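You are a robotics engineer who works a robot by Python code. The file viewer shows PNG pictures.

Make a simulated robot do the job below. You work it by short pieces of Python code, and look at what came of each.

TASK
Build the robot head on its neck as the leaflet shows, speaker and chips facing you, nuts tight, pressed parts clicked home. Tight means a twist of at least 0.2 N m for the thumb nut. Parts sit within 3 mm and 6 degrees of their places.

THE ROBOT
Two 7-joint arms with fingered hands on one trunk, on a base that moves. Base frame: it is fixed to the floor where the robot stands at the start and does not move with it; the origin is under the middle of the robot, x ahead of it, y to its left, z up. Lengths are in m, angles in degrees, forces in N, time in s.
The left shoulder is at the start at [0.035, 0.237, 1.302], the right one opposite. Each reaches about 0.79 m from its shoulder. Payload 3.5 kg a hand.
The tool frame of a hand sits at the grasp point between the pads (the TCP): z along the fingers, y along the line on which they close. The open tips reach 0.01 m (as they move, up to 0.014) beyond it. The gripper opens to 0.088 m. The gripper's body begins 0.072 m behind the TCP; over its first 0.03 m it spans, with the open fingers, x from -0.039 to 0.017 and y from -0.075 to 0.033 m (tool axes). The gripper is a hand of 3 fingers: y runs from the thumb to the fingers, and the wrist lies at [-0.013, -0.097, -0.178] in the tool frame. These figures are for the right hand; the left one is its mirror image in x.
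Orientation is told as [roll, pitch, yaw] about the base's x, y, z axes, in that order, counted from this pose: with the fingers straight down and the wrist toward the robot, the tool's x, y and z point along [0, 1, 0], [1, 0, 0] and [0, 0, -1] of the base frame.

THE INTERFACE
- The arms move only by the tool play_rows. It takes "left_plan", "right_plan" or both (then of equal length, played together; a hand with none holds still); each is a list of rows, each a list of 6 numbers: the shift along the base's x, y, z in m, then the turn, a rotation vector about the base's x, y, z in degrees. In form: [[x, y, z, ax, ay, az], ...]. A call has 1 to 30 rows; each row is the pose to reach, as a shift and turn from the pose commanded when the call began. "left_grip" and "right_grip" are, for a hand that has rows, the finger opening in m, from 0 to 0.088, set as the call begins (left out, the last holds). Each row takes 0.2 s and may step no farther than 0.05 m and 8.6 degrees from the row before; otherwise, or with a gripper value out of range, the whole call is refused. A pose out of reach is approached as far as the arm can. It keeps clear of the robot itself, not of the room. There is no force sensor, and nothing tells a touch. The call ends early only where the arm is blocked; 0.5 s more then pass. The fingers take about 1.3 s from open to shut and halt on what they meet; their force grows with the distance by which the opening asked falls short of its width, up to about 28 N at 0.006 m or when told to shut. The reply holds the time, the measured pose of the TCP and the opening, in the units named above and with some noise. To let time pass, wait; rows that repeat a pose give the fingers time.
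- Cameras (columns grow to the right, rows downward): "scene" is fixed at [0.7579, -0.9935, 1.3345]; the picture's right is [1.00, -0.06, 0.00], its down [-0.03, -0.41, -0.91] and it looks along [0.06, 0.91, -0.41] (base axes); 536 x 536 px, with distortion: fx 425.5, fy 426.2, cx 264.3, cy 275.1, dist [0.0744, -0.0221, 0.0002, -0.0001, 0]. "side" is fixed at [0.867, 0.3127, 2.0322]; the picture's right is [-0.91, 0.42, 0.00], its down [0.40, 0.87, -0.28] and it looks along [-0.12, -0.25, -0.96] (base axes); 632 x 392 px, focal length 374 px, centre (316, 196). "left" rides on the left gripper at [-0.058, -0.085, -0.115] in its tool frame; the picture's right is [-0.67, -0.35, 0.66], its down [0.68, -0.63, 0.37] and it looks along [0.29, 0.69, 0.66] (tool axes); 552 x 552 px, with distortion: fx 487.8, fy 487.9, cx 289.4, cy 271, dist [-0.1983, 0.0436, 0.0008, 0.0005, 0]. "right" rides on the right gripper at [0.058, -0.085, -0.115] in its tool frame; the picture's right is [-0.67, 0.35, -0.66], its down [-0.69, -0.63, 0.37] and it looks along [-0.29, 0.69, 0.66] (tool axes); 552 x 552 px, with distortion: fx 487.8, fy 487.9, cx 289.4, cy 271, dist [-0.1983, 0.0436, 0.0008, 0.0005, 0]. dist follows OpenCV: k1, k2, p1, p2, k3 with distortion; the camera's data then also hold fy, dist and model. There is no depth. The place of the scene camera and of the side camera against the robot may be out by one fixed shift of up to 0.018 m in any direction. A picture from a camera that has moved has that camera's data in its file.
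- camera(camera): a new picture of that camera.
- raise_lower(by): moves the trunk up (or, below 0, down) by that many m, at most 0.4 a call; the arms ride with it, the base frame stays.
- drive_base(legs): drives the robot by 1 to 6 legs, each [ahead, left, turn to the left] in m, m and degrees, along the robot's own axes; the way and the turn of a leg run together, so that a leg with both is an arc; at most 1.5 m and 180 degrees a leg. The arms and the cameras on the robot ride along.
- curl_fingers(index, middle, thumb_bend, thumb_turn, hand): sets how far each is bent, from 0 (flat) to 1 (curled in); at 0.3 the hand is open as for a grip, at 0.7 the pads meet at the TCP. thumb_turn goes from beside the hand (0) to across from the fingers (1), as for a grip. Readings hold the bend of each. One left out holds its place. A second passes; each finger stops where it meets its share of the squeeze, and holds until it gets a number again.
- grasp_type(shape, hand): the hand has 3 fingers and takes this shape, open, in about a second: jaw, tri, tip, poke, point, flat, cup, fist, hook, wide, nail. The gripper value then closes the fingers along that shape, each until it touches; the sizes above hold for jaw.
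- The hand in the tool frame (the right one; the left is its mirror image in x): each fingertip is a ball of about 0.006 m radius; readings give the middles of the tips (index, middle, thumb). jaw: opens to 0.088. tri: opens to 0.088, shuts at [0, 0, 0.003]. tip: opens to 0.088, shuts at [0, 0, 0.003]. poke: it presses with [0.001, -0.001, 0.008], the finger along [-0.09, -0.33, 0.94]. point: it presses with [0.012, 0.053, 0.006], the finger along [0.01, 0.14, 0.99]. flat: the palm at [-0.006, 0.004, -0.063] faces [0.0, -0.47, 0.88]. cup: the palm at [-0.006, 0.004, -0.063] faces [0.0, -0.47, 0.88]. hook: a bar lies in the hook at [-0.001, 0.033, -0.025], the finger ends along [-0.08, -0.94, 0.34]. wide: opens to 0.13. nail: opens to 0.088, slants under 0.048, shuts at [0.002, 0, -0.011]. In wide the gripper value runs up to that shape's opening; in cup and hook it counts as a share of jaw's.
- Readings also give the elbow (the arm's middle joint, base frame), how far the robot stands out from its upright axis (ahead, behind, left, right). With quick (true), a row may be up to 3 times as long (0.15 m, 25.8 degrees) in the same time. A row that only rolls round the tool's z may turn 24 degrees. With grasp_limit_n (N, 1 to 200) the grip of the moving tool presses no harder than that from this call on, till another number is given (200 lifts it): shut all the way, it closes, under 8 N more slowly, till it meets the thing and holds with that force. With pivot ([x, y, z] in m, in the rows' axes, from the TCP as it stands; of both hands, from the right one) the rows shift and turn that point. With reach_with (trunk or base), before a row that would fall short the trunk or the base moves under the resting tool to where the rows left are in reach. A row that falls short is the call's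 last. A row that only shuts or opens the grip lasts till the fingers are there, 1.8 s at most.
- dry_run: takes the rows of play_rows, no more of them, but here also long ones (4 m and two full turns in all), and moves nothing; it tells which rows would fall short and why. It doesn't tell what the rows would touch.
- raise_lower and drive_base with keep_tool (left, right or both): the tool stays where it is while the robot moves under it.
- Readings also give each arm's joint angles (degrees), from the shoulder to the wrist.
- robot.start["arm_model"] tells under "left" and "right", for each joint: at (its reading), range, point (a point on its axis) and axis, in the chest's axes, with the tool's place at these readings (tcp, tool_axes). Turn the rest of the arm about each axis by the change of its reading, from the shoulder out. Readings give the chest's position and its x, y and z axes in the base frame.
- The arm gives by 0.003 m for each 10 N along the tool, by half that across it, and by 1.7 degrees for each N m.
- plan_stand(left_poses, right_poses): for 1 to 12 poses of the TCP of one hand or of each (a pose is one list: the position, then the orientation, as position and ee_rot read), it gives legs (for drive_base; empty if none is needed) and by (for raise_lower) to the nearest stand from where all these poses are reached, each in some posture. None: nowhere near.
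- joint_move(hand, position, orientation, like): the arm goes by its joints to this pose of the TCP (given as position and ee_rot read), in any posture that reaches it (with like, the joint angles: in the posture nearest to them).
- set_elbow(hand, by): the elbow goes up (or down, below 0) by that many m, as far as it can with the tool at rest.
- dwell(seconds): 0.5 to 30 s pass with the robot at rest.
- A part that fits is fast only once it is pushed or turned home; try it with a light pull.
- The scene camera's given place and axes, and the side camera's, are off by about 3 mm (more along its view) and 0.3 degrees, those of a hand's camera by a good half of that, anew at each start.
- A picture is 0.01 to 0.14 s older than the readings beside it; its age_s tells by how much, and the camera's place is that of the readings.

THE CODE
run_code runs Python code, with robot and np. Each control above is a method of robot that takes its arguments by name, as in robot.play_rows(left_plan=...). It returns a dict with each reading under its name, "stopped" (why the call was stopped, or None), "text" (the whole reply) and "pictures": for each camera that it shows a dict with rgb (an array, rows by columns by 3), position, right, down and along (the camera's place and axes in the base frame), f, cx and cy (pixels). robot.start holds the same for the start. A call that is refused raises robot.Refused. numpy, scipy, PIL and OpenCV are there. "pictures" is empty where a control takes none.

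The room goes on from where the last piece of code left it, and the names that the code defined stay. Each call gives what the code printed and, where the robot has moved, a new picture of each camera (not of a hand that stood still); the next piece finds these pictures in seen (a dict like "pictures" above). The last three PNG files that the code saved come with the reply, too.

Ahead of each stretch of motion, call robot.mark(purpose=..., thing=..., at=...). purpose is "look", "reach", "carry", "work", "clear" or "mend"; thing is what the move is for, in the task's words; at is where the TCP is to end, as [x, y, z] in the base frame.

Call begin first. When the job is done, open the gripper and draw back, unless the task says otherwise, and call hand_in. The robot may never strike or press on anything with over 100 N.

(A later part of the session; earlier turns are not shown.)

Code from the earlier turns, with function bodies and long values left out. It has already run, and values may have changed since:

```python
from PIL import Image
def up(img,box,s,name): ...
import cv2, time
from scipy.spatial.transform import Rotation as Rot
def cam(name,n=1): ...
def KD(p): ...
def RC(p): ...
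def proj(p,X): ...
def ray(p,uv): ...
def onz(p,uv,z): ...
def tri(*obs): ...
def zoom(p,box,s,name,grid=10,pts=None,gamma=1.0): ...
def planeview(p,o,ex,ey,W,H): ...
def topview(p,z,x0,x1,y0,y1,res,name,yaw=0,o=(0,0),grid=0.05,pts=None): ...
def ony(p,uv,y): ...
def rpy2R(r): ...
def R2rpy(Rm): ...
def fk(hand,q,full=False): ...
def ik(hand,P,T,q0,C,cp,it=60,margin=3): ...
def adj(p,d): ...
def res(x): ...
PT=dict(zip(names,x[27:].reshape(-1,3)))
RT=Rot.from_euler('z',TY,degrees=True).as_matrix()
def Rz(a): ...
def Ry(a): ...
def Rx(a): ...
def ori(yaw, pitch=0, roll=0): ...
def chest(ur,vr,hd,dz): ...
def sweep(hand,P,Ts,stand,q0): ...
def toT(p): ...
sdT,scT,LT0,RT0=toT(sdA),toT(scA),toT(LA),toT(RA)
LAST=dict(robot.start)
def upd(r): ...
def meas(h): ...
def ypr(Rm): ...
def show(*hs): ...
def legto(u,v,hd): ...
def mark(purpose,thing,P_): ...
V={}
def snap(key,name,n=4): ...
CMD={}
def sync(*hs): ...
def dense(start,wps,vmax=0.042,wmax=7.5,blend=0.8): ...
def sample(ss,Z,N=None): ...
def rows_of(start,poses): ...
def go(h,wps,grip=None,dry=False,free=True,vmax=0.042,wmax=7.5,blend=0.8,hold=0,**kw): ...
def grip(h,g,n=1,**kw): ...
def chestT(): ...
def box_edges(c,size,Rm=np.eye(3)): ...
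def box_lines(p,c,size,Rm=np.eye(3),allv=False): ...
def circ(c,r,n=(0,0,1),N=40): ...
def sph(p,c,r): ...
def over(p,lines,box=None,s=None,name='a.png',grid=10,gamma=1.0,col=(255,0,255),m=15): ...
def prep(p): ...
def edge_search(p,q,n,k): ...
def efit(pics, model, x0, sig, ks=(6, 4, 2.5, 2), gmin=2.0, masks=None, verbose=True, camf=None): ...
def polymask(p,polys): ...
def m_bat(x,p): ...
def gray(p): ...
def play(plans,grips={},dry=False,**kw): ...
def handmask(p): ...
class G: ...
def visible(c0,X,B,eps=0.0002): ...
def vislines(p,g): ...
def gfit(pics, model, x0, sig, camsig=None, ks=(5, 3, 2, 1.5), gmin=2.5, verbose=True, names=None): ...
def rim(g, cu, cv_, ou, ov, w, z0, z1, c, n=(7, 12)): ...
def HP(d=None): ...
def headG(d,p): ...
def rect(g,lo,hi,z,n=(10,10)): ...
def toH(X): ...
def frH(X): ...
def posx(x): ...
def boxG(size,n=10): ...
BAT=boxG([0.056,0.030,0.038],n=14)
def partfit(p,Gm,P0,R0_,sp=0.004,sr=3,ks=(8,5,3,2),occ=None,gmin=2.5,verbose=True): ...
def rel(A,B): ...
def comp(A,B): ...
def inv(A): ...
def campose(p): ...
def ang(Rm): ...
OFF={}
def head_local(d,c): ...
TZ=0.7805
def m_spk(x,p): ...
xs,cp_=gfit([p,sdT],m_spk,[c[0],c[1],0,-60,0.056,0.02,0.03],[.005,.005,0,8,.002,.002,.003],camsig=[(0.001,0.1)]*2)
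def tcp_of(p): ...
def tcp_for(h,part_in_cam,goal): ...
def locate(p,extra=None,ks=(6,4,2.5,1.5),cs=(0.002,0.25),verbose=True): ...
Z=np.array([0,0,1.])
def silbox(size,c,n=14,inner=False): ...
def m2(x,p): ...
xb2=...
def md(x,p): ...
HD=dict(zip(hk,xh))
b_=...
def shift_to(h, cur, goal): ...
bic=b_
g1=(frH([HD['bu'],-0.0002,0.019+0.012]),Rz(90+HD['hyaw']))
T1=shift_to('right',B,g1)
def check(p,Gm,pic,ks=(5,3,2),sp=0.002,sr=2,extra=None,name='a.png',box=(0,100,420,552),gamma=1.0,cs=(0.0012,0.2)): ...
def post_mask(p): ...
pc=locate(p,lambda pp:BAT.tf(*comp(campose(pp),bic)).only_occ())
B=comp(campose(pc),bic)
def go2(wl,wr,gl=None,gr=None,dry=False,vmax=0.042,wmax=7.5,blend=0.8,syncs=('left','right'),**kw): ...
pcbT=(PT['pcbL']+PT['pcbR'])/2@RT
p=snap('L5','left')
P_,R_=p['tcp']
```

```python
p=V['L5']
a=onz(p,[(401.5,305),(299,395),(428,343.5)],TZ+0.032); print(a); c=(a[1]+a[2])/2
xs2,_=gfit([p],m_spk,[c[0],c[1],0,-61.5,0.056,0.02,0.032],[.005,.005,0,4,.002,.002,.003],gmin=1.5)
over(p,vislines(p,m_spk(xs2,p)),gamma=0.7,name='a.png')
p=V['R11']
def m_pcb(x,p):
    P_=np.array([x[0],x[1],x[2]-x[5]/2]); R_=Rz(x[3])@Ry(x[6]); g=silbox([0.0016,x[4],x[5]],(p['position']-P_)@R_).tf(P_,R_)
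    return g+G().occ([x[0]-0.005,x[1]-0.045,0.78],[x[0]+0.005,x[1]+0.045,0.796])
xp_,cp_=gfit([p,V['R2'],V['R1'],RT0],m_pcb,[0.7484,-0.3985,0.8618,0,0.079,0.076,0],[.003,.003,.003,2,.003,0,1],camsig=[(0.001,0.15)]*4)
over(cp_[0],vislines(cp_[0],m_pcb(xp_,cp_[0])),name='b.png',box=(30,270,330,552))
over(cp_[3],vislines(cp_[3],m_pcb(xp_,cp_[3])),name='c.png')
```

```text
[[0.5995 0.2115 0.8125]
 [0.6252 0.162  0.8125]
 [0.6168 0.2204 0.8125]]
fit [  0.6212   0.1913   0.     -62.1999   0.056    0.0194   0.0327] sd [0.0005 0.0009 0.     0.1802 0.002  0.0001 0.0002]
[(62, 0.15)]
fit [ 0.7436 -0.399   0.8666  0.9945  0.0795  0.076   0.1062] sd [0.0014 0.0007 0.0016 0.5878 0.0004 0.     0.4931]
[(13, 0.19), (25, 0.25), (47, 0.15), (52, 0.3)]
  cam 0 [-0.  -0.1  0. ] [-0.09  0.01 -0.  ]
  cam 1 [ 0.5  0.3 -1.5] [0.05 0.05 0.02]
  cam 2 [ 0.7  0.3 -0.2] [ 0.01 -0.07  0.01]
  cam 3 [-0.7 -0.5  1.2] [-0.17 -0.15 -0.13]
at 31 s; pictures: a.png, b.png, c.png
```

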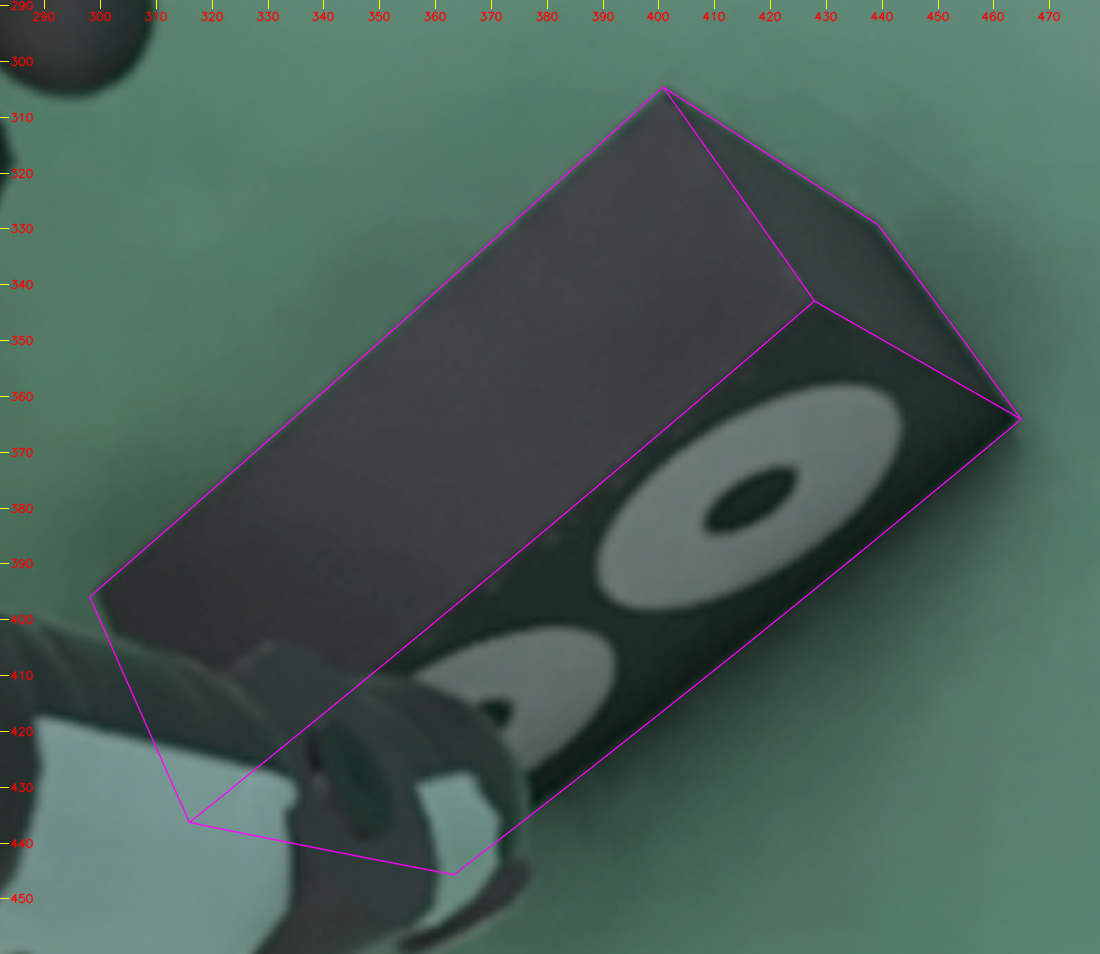

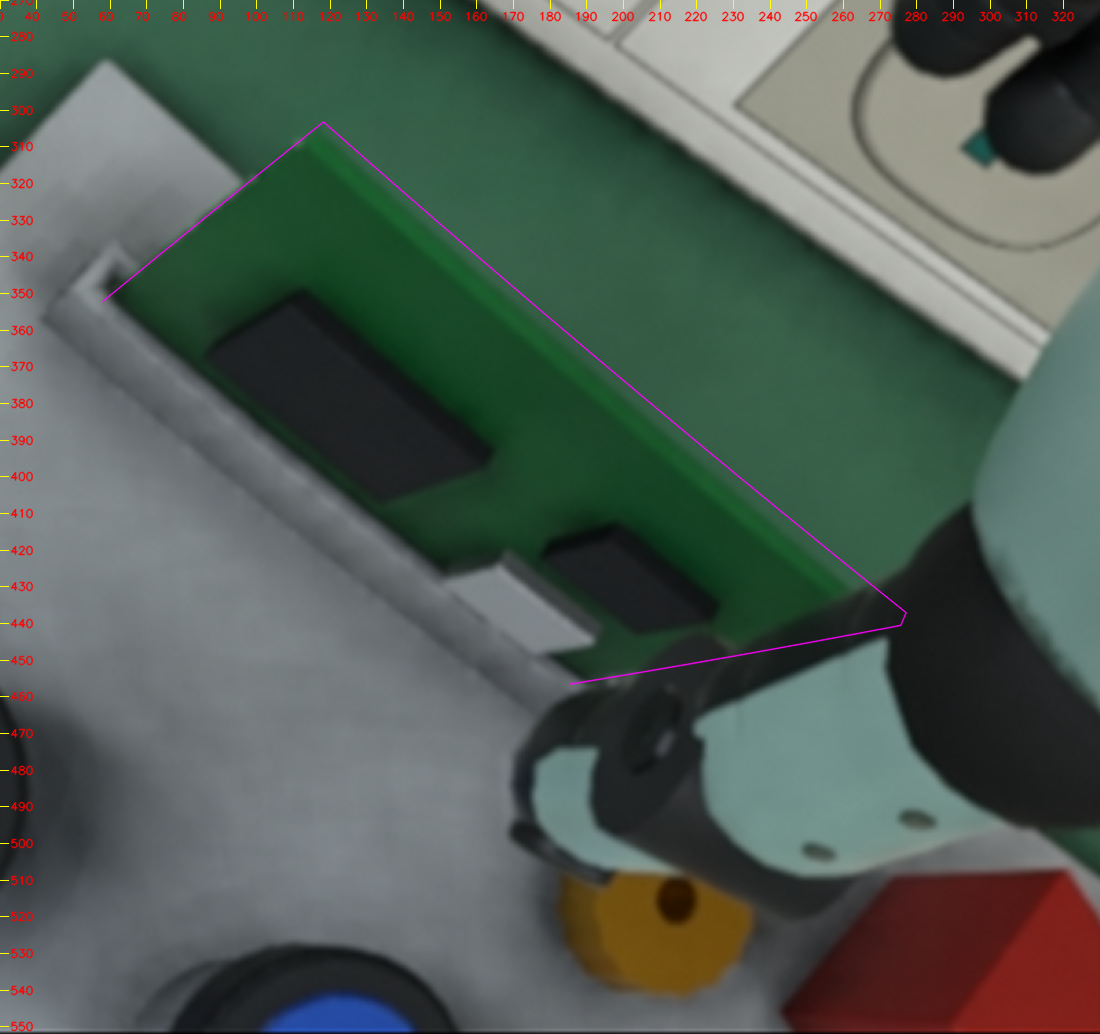

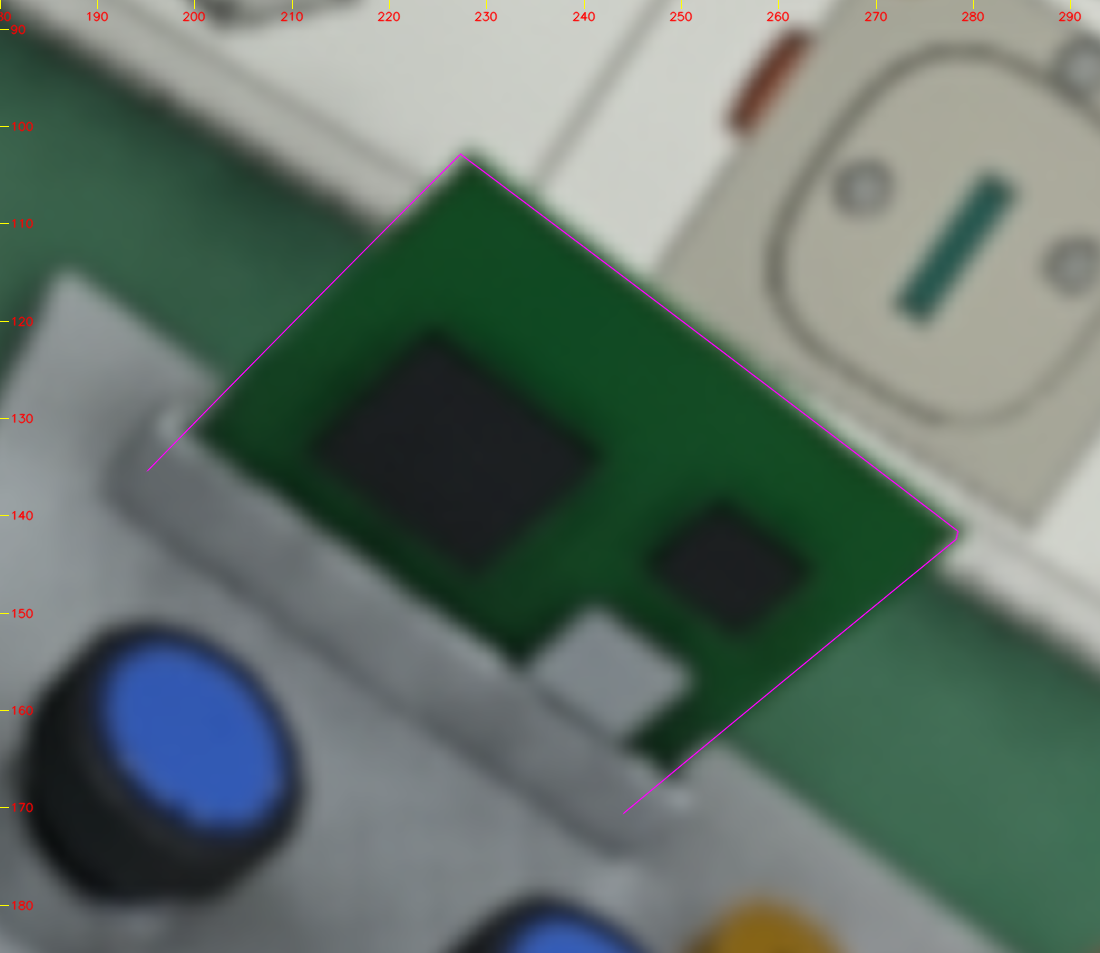

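```python
def toolcam(p):
    q=dict(p); P_,R_=OFF[p['name']]; q['position']=P_; q['right'],q['down'],q['along']=R_.T; return q
def profile(p,x,name,y0=-0.07,y1=0.07,z0=-0.1,z1=0.02,res=0.00014):
    q=toolcam(p); W=int((y1-y0)/res);H=int((z1-z0)/res)
    im=np.ascontiguousarray(planeview(q,np.array([x,y0,z0]),np.array([0,y1-y0,0]),np.array([0,0,z1-z0]),W,H))
    im=(255*(im/255.)**0.6).astype(np.uint8)
    for y in np.arange(y0,y1,0.01): X=int((y-y0)/res); cv2.line(im,(X,0),(X,H),(255,255,0),1); cv2.putText(im,'%d'%round(y*1000),(X+2,12),0,0.4,(255,0,0),1)
    for z in np.arange(z0,z1,0.01): Y=int((z-z0)/res); cv2.line(im,(0,Y),(W,Y),(255,255,0),1); cv2.putText(im,'%d'%round(z*1000),(2,Y+12),0,0.4,(255,0,0),1)
    Image.fromarray(im).save(name)
print(V['L5']['tips'])
profile(V['L5'],-0.008,'a.png')
q=snap('sc3','scene'); P_,R_=meas('right')
W=1000;H=900; im=np.ascontiguousarray(planeview(q,P_+R_@np.array([-0.005,-0.12,-0.16]),R_@np.array([0,0.2,0]),R_@np.array([0,0,0.18]),W,H))
for i in range(0,21,2): cv2.line(im,(i*50,0),(i*50,H),(255,255,0),1); cv2.putText(im,'%d'%(i*10-120),(i*50+2,12),0,0.4,(255,0,0),1); cv2.line(im,(0,i*50),(W,i*50),(255,255,0),1); cv2.putText(im,'%d'%(i*10-160),(2,i*50+12),0,0.4,(255,0,0),1)
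Image.fromarray(im).save('b.png')
```

```text
[[-0.005   0.0275  0.0044]
 [ 0.0086  0.0285  0.0032]
 [ 0.0004 -0.029   0.0029]]
at 31 s; pictures: a.png, b.png
```

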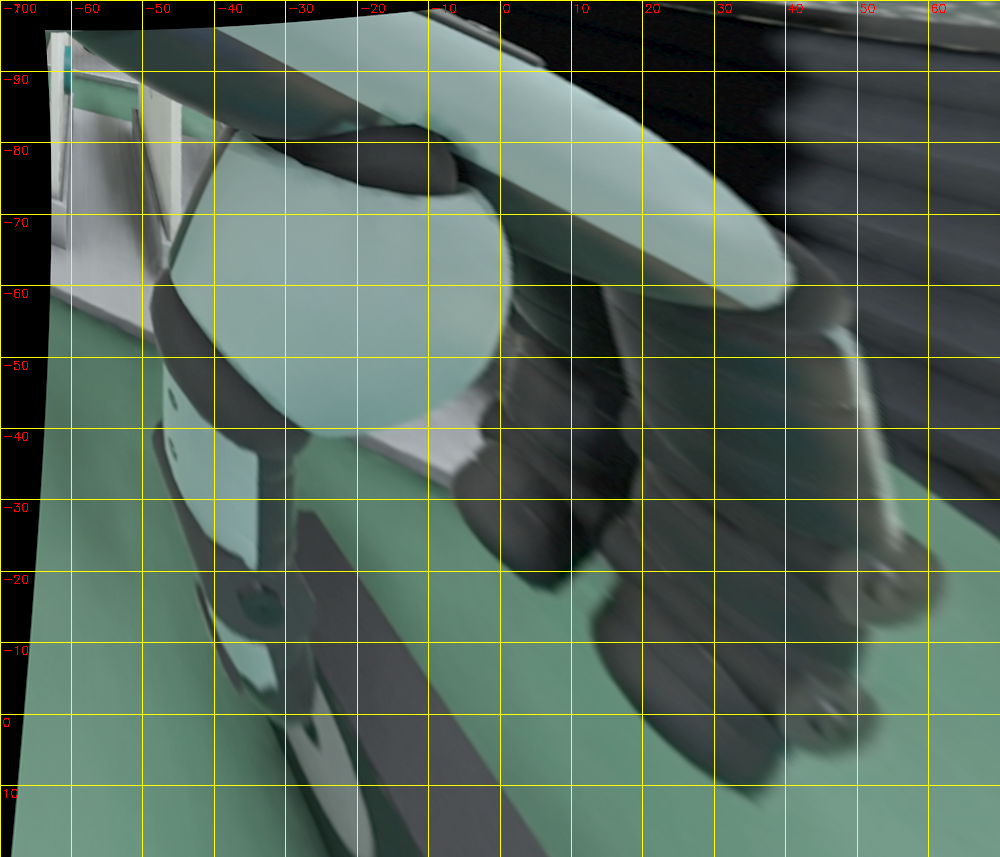

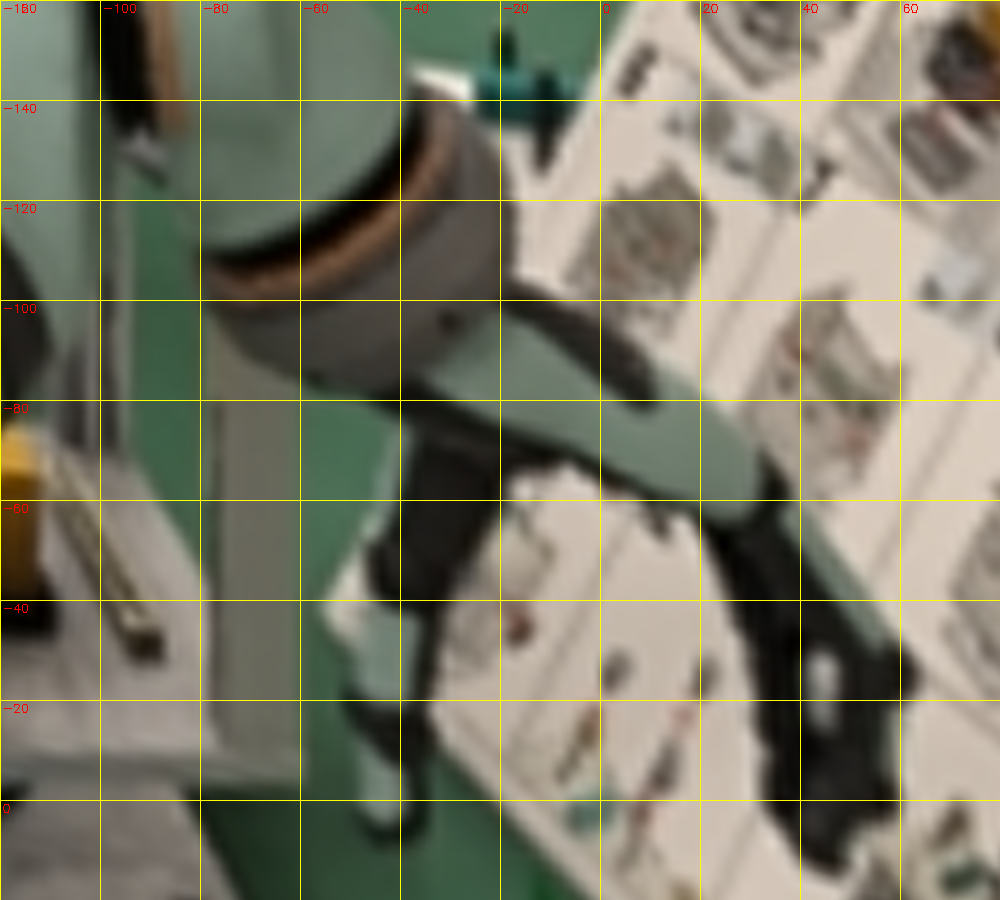

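```python
sp=np.array([0.6217,0.1920,TZ+0.032]); sy=-62.2
Rg=ori(sy-90); Pg=sp-0.005*Z-Rg[:,0]*0.001
go('left',[(Pg+0.018*Z,Rg),(Pg,None,0.02)],free=True,blend=0.4)
snap('L6','left')
grip('left',0.0,n=2,grasp_limit_n=16)
p=snap('L7','left')
def spkG(c=None):
    g=boxG([0.056,0.02,0.032],n=14)
    for s in(-1,1): g.poly(circ([s*0.0135,0.0102,0],0.011,(0,1,0),30))
    return g
over(p,vislines(p,spkG().tf(sp-0.016*Z,Rz(sy))),gamma=0.7,name='a.png')
p=V['L6'];over(p,vislines(p,spkG().tf(sp-0.016*Z,Rz(sy))),gamma=0.7,name='b.png')
```

```text
left 3 rows; at [0.6188 0.1916 0.8068] ypr [-152.1   -0.2    0.1] err mm [-2.4 -1.2 -0.7] open 0.0429 t 31.9
left open 0.0134 at [0.619  0.1918 0.8071] ypr [-152.1   -0.2    0.1] tips [[-0.0047, 0.0122, 0.0036], [0.0102, 0.0128, 0.0027], [0.0001, -0.0143, 0.0033]] t 33.7
at 34 s; pictures: scene, left, side, a.png, b.png
```

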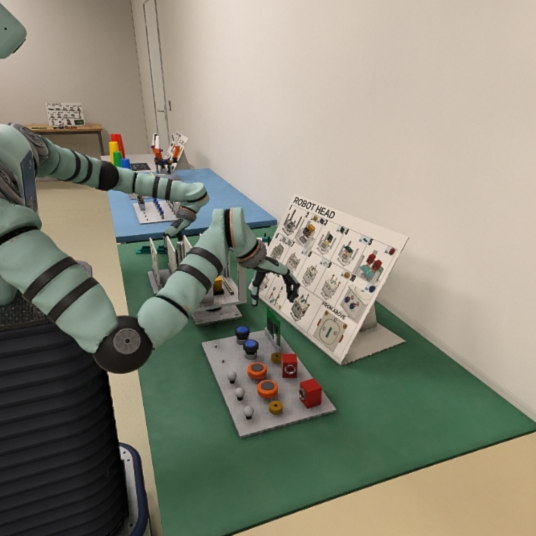

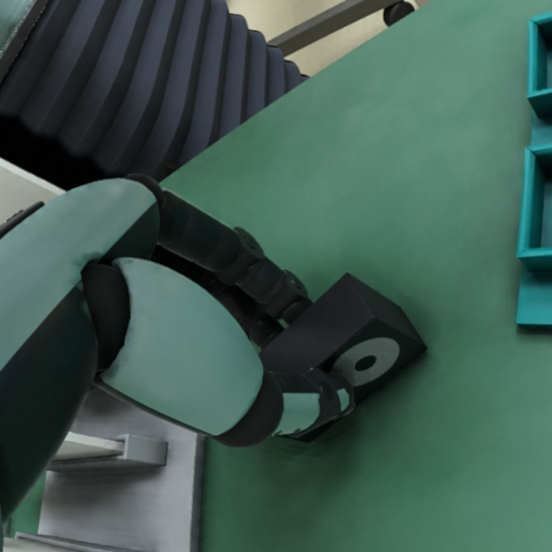

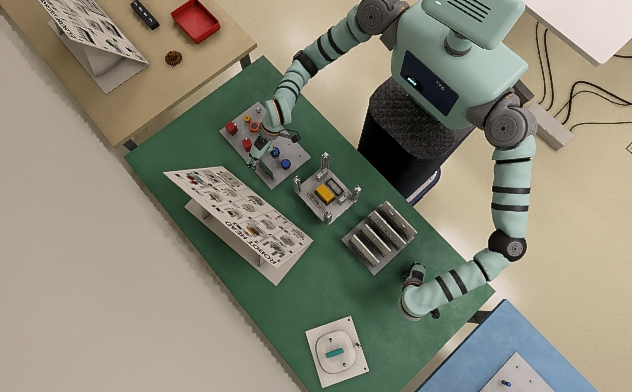

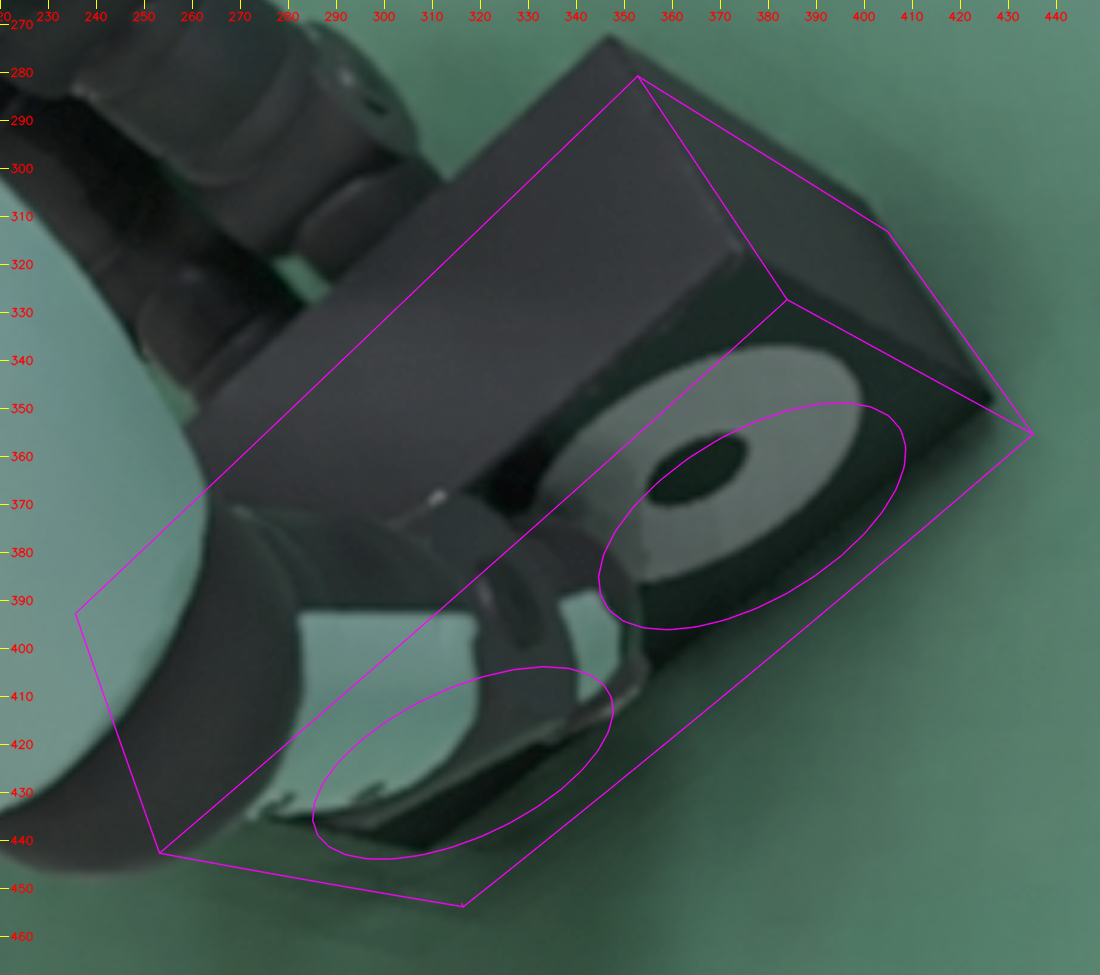

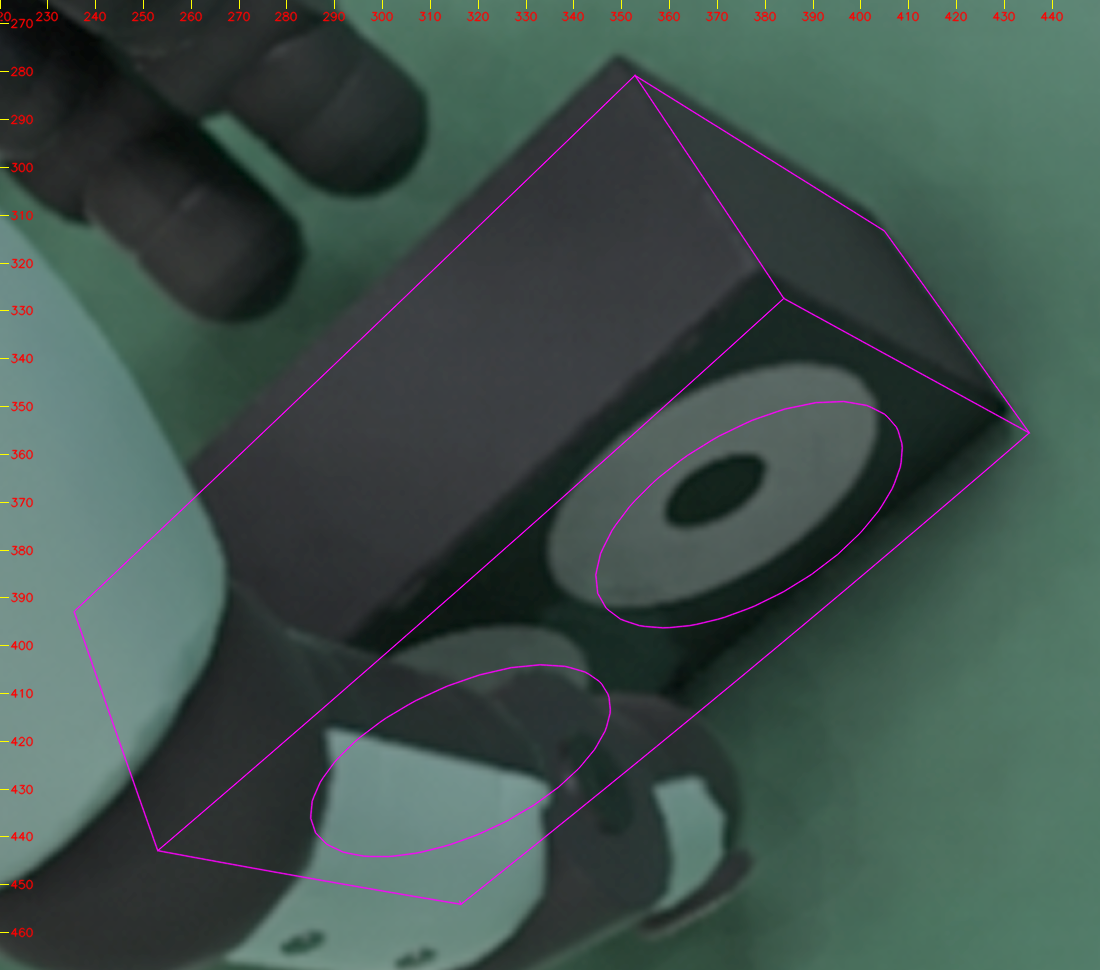

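```python
def spk_shape(s):
    g=boxG(s[:3],n=14)
    for a in(-1,1):
        g.poly(circ([a*s[3],s[1]/2+0.0002,s[5]],s[4],(0,1,0),30))
    return g
def m3(x,p): return spk_shape(x[4:]).tf(np.array([x[0],x[1],TZ+x[6]/2]),Rz(x[3]))
x3,c3=gfit([V['L5'],V['L6']],m3,[0.6207,0.1905,0,-62.2,0.056,0.0194,0.0325,0.0125,0.011,0.0],[.003,.003,0,2,.002,.002,.002,.002,.001,.002],camsig=[(0.0008,0.1)]*2,ks=(6,4,3,2),gmin=1.5)
SPK=spk_shape(x3[4:]); p=V['L7']
B=partfit(p,SPK,np.array([x3[0],x3[1],TZ+x3[6]/2])+[-0.001,-0.001,0],Rz(x3[3]),sp=0.002,ks=(8,5,3,2),gmin=1.5)
sic=rel(campose(p),B); print('in tool',comp(OFF['left'],sic)[0],B[0],ang(B[1]))
over(p,vislines(p,SPK.tf(*B)),gamma=0.7,name='a.png'); over(c3[1],vislines(c3[1],m3(x3,p)),gamma=0.7,name='b.png')
```

```text
fit [  0.6205   0.1912   0.     -62.3158   0.0562   0.0195   0.0328   0.0132   0.0116   0.0015] sd [0.0006 0.0007 0.     0.1187 0.0002 0.0001 0.0002 0.0001 0.0001 0.0001]
[(128, 0.11), (107, 0.13)]
  cam 0 [-0.2  0.2  0.6] [ 0.01  0.07 -0.  ]
  cam 1 [ 0.2 -0.3 -0.8] [0.01 0.   0.  ]
fit [-0.0013 -0.0001  0.0009  0.1247 -0.9603 -1.2311] sd [0.0002 0.0002 0.0005 0.1655 0.1648 0.1514]
[(91, 0.13)]
in tool [0.001  0.0027 0.0113] [0.6182 0.1901 0.7978] [-63.55  -0.33   0.91]
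at 34 s; pictures: a.png, b.png
```

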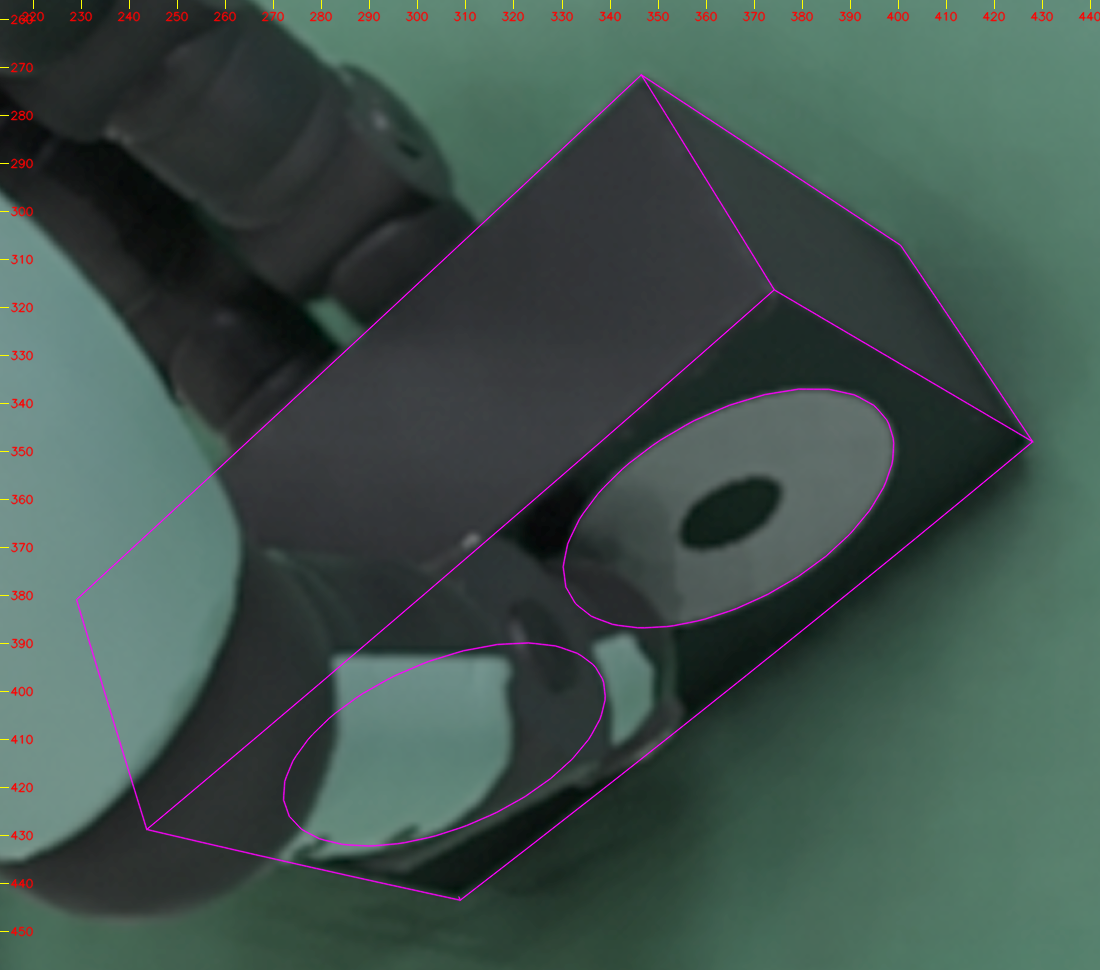

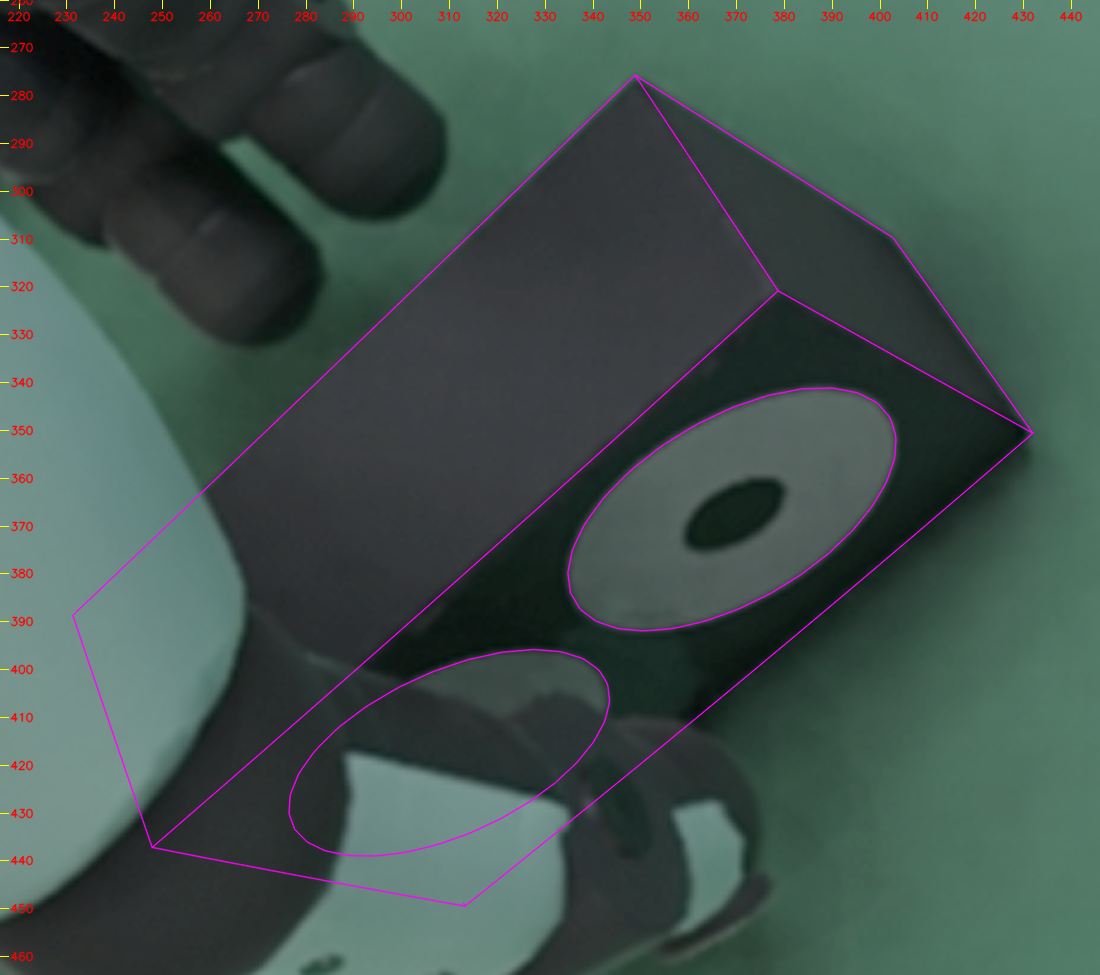

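```python
goal=(frH([HD['ku'],0,0.0164]),Rz(90+HD['hyaw']))
Tg=tcp_for('left',sic,goal); Tg=(Tg[0]+[0.002,0,0],Tg[1]); print(Tg[0],ypr(Tg[1]))
mark('carry','speaker',Tg[0])
P_=CMD['left'][0]
go('left',[(P_+0.06*Z,None),([0.62,0.15,0.97],ori(-105)),([0.615,-0.06,1.01],ori(-30)),([Tg[0][0]-0.002,Tg[0][1],1.005],Tg[1]),(Tg[0]+0.024*Z,None,0.035)],free=False,blend=0.6)
p=snap('L8','left')
INSIDE=[BAT.tf(frH([HD['bu'],0,0.019]),Rz(90+HD['hyaw']))]
def inside(pp):
    g=G()
    for a in INSIDE: g=g+a
    return g
p['mask']=post_mask(p)
sic,pc,B=check(p,SPK,sic,extra=inside,box=(150,100,552,552),gamma=0.7,cs=(0.002,0.25))
```

```text
[ 0.6157 -0.1908  0.8651] [ 1.8303 -1.2187 -0.2154]
left 27 rows; at [ 0.6141 -0.1922  0.8889] ypr [ 1.9 -0.9 -0.1] err mm [-1.6 -1.5 -0.2] open 0.0127 t 40.0
fit [0.] sd [0.]
[(165, 0.35)]
  cam 0 [-0.6 -1.4 -1.7] [ 0.16  0.09 -0.21]
part in tool [0.0013 0.0024 0.0112] in H [-0.0399 -0.0021  0.0393] [89.93 -0.89  0.87]
at 40 s; pictures: scene, left, side, a.png
```

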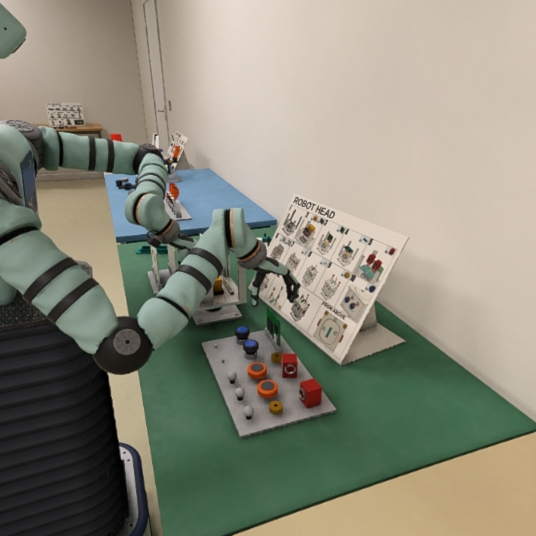

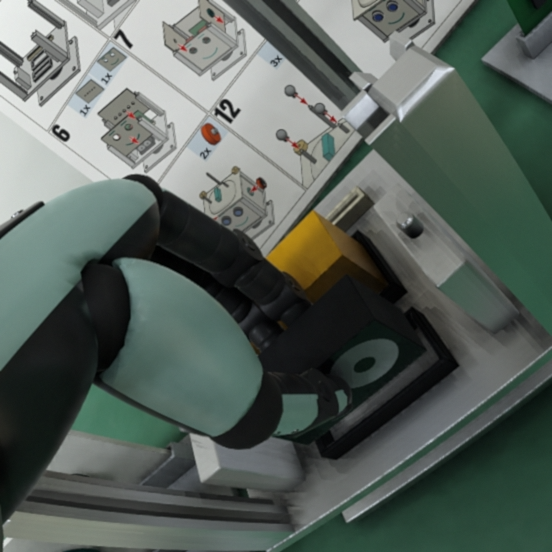

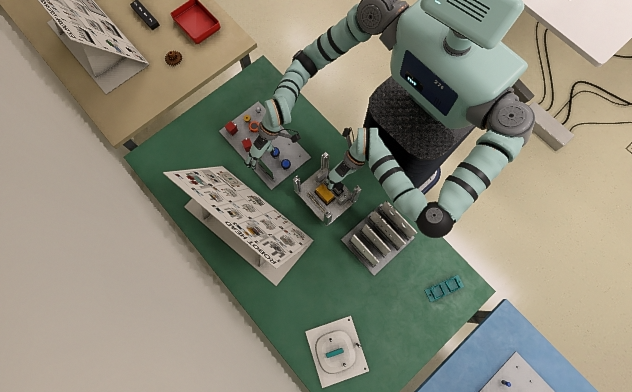

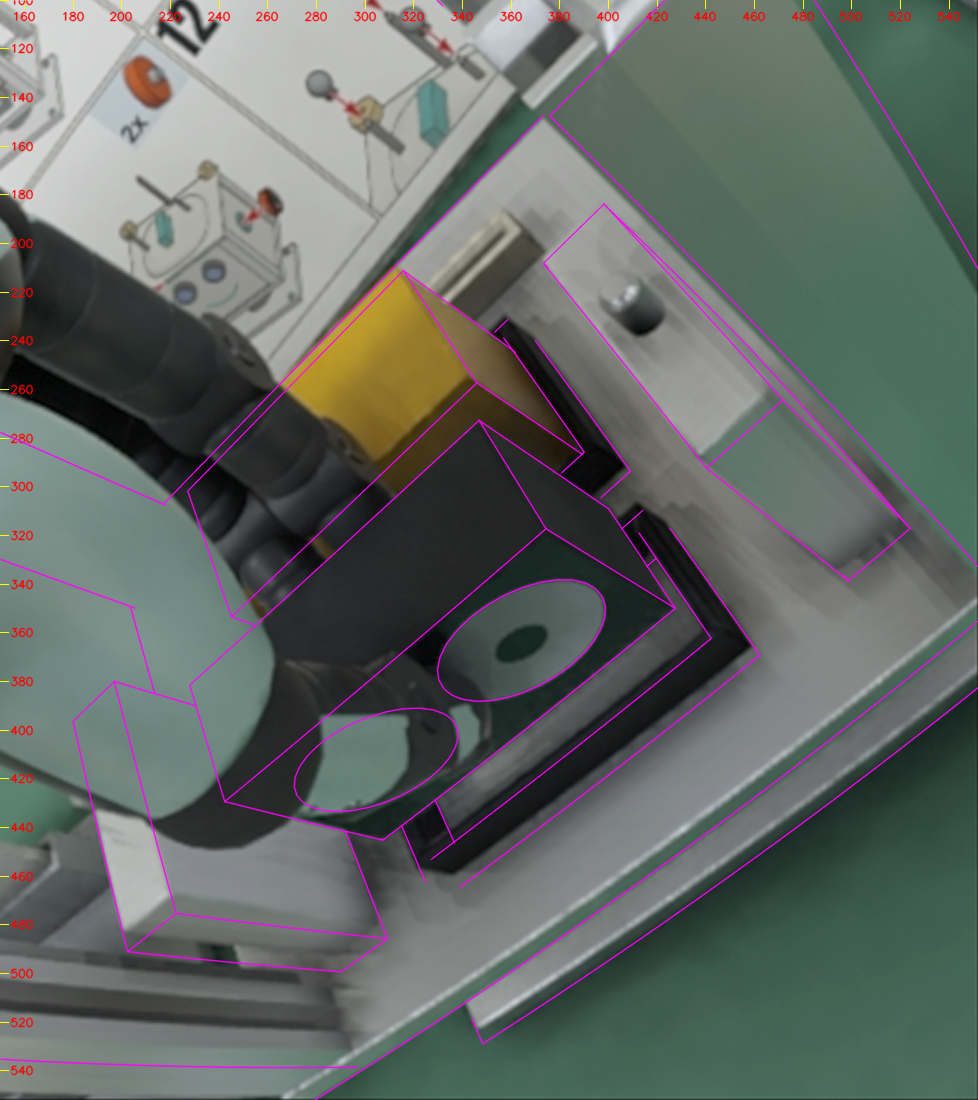

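```python
def grads(p):
    if 'gx' not in p:
        g=cv2.GaussianBlur(prep(p),(0,0),0.8); p['gx']=cv2.Sobel(g,cv2.CV_32F,1,0)/8; p['gy']=cv2.Sobel(g,cv2.CV_32F,0,1)/8
    return p['gx'],p['gy']
def coarse(p,g,rng=0.006,step=0.0005,depths=(-0.004,-0.002,0,0.002,0.004),cap=8,top=1):
    # best translation of model g (table frame) by oriented edge strength
    if 'hm' not in p: p['hm']=handmask(p)
    gx,gy=grads(p); H,W=gx.shape[:2]
    X3=np.concatenate([l[1:-1] for l in g.L if len(l)>2]); q=proj(p,X3)
    tg=proj(p,np.concatenate([l[2:] for l in g.L if len(l)>2]))-proj(p,np.concatenate([l[:-2] for l in g.L if len(l)>2])); tg/=np.linalg.norm(tg,axis=1,keepdims=True)+1e-9; n=np.c_[-tg[:,1],tg[:,0]]
    c=(X3-p['position'])@RC(p).T; mk=p['hm']|p['mask'] if 'mask' in p else p['hm']
    ok=(np.hypot(c[:,0],c[:,1])<1.2*c[:,2])&(q[:,0]>8)&(q[:,1]>8)&(q[:,0]<W-8)&(q[:,1]<H-8)&visible(p['position'],X3,g.B)
    ok&=~mk[np.clip(q[:,1],0,H-1).astype(int),np.clip(q[:,0],0,W-1).astype(int)]
    X3=X3[ok];n=n[ok]; d=X3.mean(0)-p['position']; d/=np.linalg.norm(d); a=np.cross(d,Z);a/=np.linalg.norm(a);b=np.cross(d,a)
    s=np.arange(-rng,rng+1e-9,step); T=np.array([i*a+j*b+k*d for i in s for j in s for k in depths])
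    Q=proj(p,(X3[None]+T[:,None]).reshape(-1,3)); xi=np.clip(np.round(Q[:,0]),0,W-1).astype(int); yi=np.clip(np.round(Q[:,1]),0,H-1).astype(int)
    N=np.tile(n,(len(T),1)); v=np.linalg.norm(gx[yi,xi]*N[:,:1]+gy[yi,xi]*N[:,1:],axis=1)
    sc_=np.tanh(v/cap).reshape(len(T),-1).mean(1); i=np.argmax(sc_)
    return T[i],sc_[i]
def locate(p,extra=None,ks=(3,2.5,2,1.5),cs=(0.0015,0.15),verbose=True,rng=0.006):
    def md(x,pp):
        g=headG(HD,pp)
        return g+extra(pp) if extra else g
    t,s=coarse(p,md(0,p),rng) if rng else (np.zeros(3),0)
    p2=adj(p,np.r_[-t,0,0,0])
    _,c=gfit([p2],md,[0.],[0.],camsig=[cs],ks=ks,verbose=False); c=c[0]
    dd=rel(campose(p),campose(c)); dt=c['position']-p['position']
    if verbose: print('cam shift',(dt*1000).round(1),'in tool',(dt@p['tcp'][1]*1000).round(1) if 'tcp' in p else '','rot',Rot.from_matrix(dd[1]).as_rotvec(degrees=True).round(2),'score',round(float(s),2))
    return c
def check(p,Gm,pic,ks=(5,3,2),sp=0.002,sr=2,extra=None,name='a.png',box=(0,100,420,552),gamma=1.0,cs=(0.0015,0.15),rng=0.006,gmin=2.0):
    if sp is not None:
        B=partfit(p,Gm,*comp(campose(p),pic),sp=sp,sr=sr,ks=ks,verbose=False,gmin=gmin); pic=rel(campose(p),B)
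    def pg(pp):
        B=comp(campose(pp),pic); g=(Gm((pp['position']-B[0])@B[1]) if callable(Gm) else Gm).tf(*B); return g
    pc=locate(p,lambda pp:pg(pp).only_occ()+(extra(pp) if extra else G()),cs=cs,rng=rng)
    B=comp(campose(pc),pic); print('part in tool',comp(OFF[p['name']],pic)[0],'in H',toH(B[0]),ang(HP()[1].T@B[1]))
    over(pc,vislines(pc,headG(HD,pc)+pg(pc)+(extra(pc) if extra else G())),box=box,name=name,gamma=gamma,grid=20)
    return pic,pc,B
sic,pc,B=check(p,SPK,sic,extra=inside,box=(150,30,552,552),gamma=0.7)
```

```text
cam shift [-3.7 -2.1  0.1] in tool [-2.  -3.7 -0.2] rot [-0.04 -0.15 -0.05] score 0.76
part in tool [0.0013 0.0024 0.0111] in H [-0.0429 -0.0024  0.0413] [90.2  -0.82  0.75]
at 40 s; pictures: a.png
```

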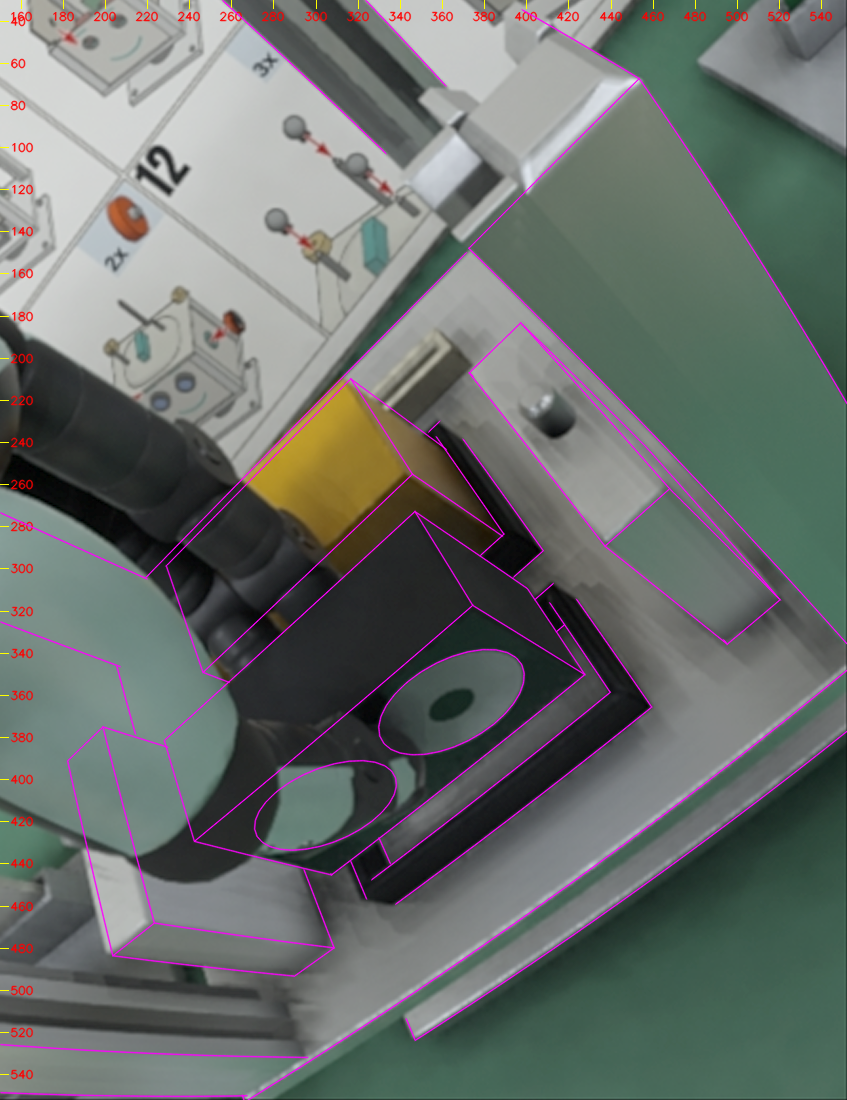

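```python
T1=shift_to('left',B,(frH([HD['ku'],0,0.0164+0.013]),Rz(90+HD['hyaw']))); print(T1[0]-CMD['left'][0],ypr(T1[1]))
go('left',[(T1[0],T1[1],0.008),(T1[0]-0.009*Z,None,0.006)],free=False,blend=0.3)
p=snap('L9','left'); p['mask']=post_mask(p)
sic2,pc,B=check(p,SPK,sic,extra=inside,box=(150,30,552,552),gamma=0.7,sp=0.0007)
```

```text
[ 0.0037  0.0026 -0.0118] [ 1.6477 -1.9481 -1.0539]
left 5 rows; at [ 0.6185 -0.1905  0.8689] ypr [ 1.9 -1.9 -0.9] err mm [-0.9 -2.3  0.6] open 0.0124 t 41.5
cam shift [-4.3 -1.7  1. ] in tool [-1.6 -4.3 -1.1] rot [-0.05 -0.08 -0.02] score 0.68
part in tool [0.0008 0.0023 0.0108] in H [-0.0384 -0.002   0.0212] [89.43  1.22  1.49]
at 41 s; pictures: scene, left, side, a.png
```

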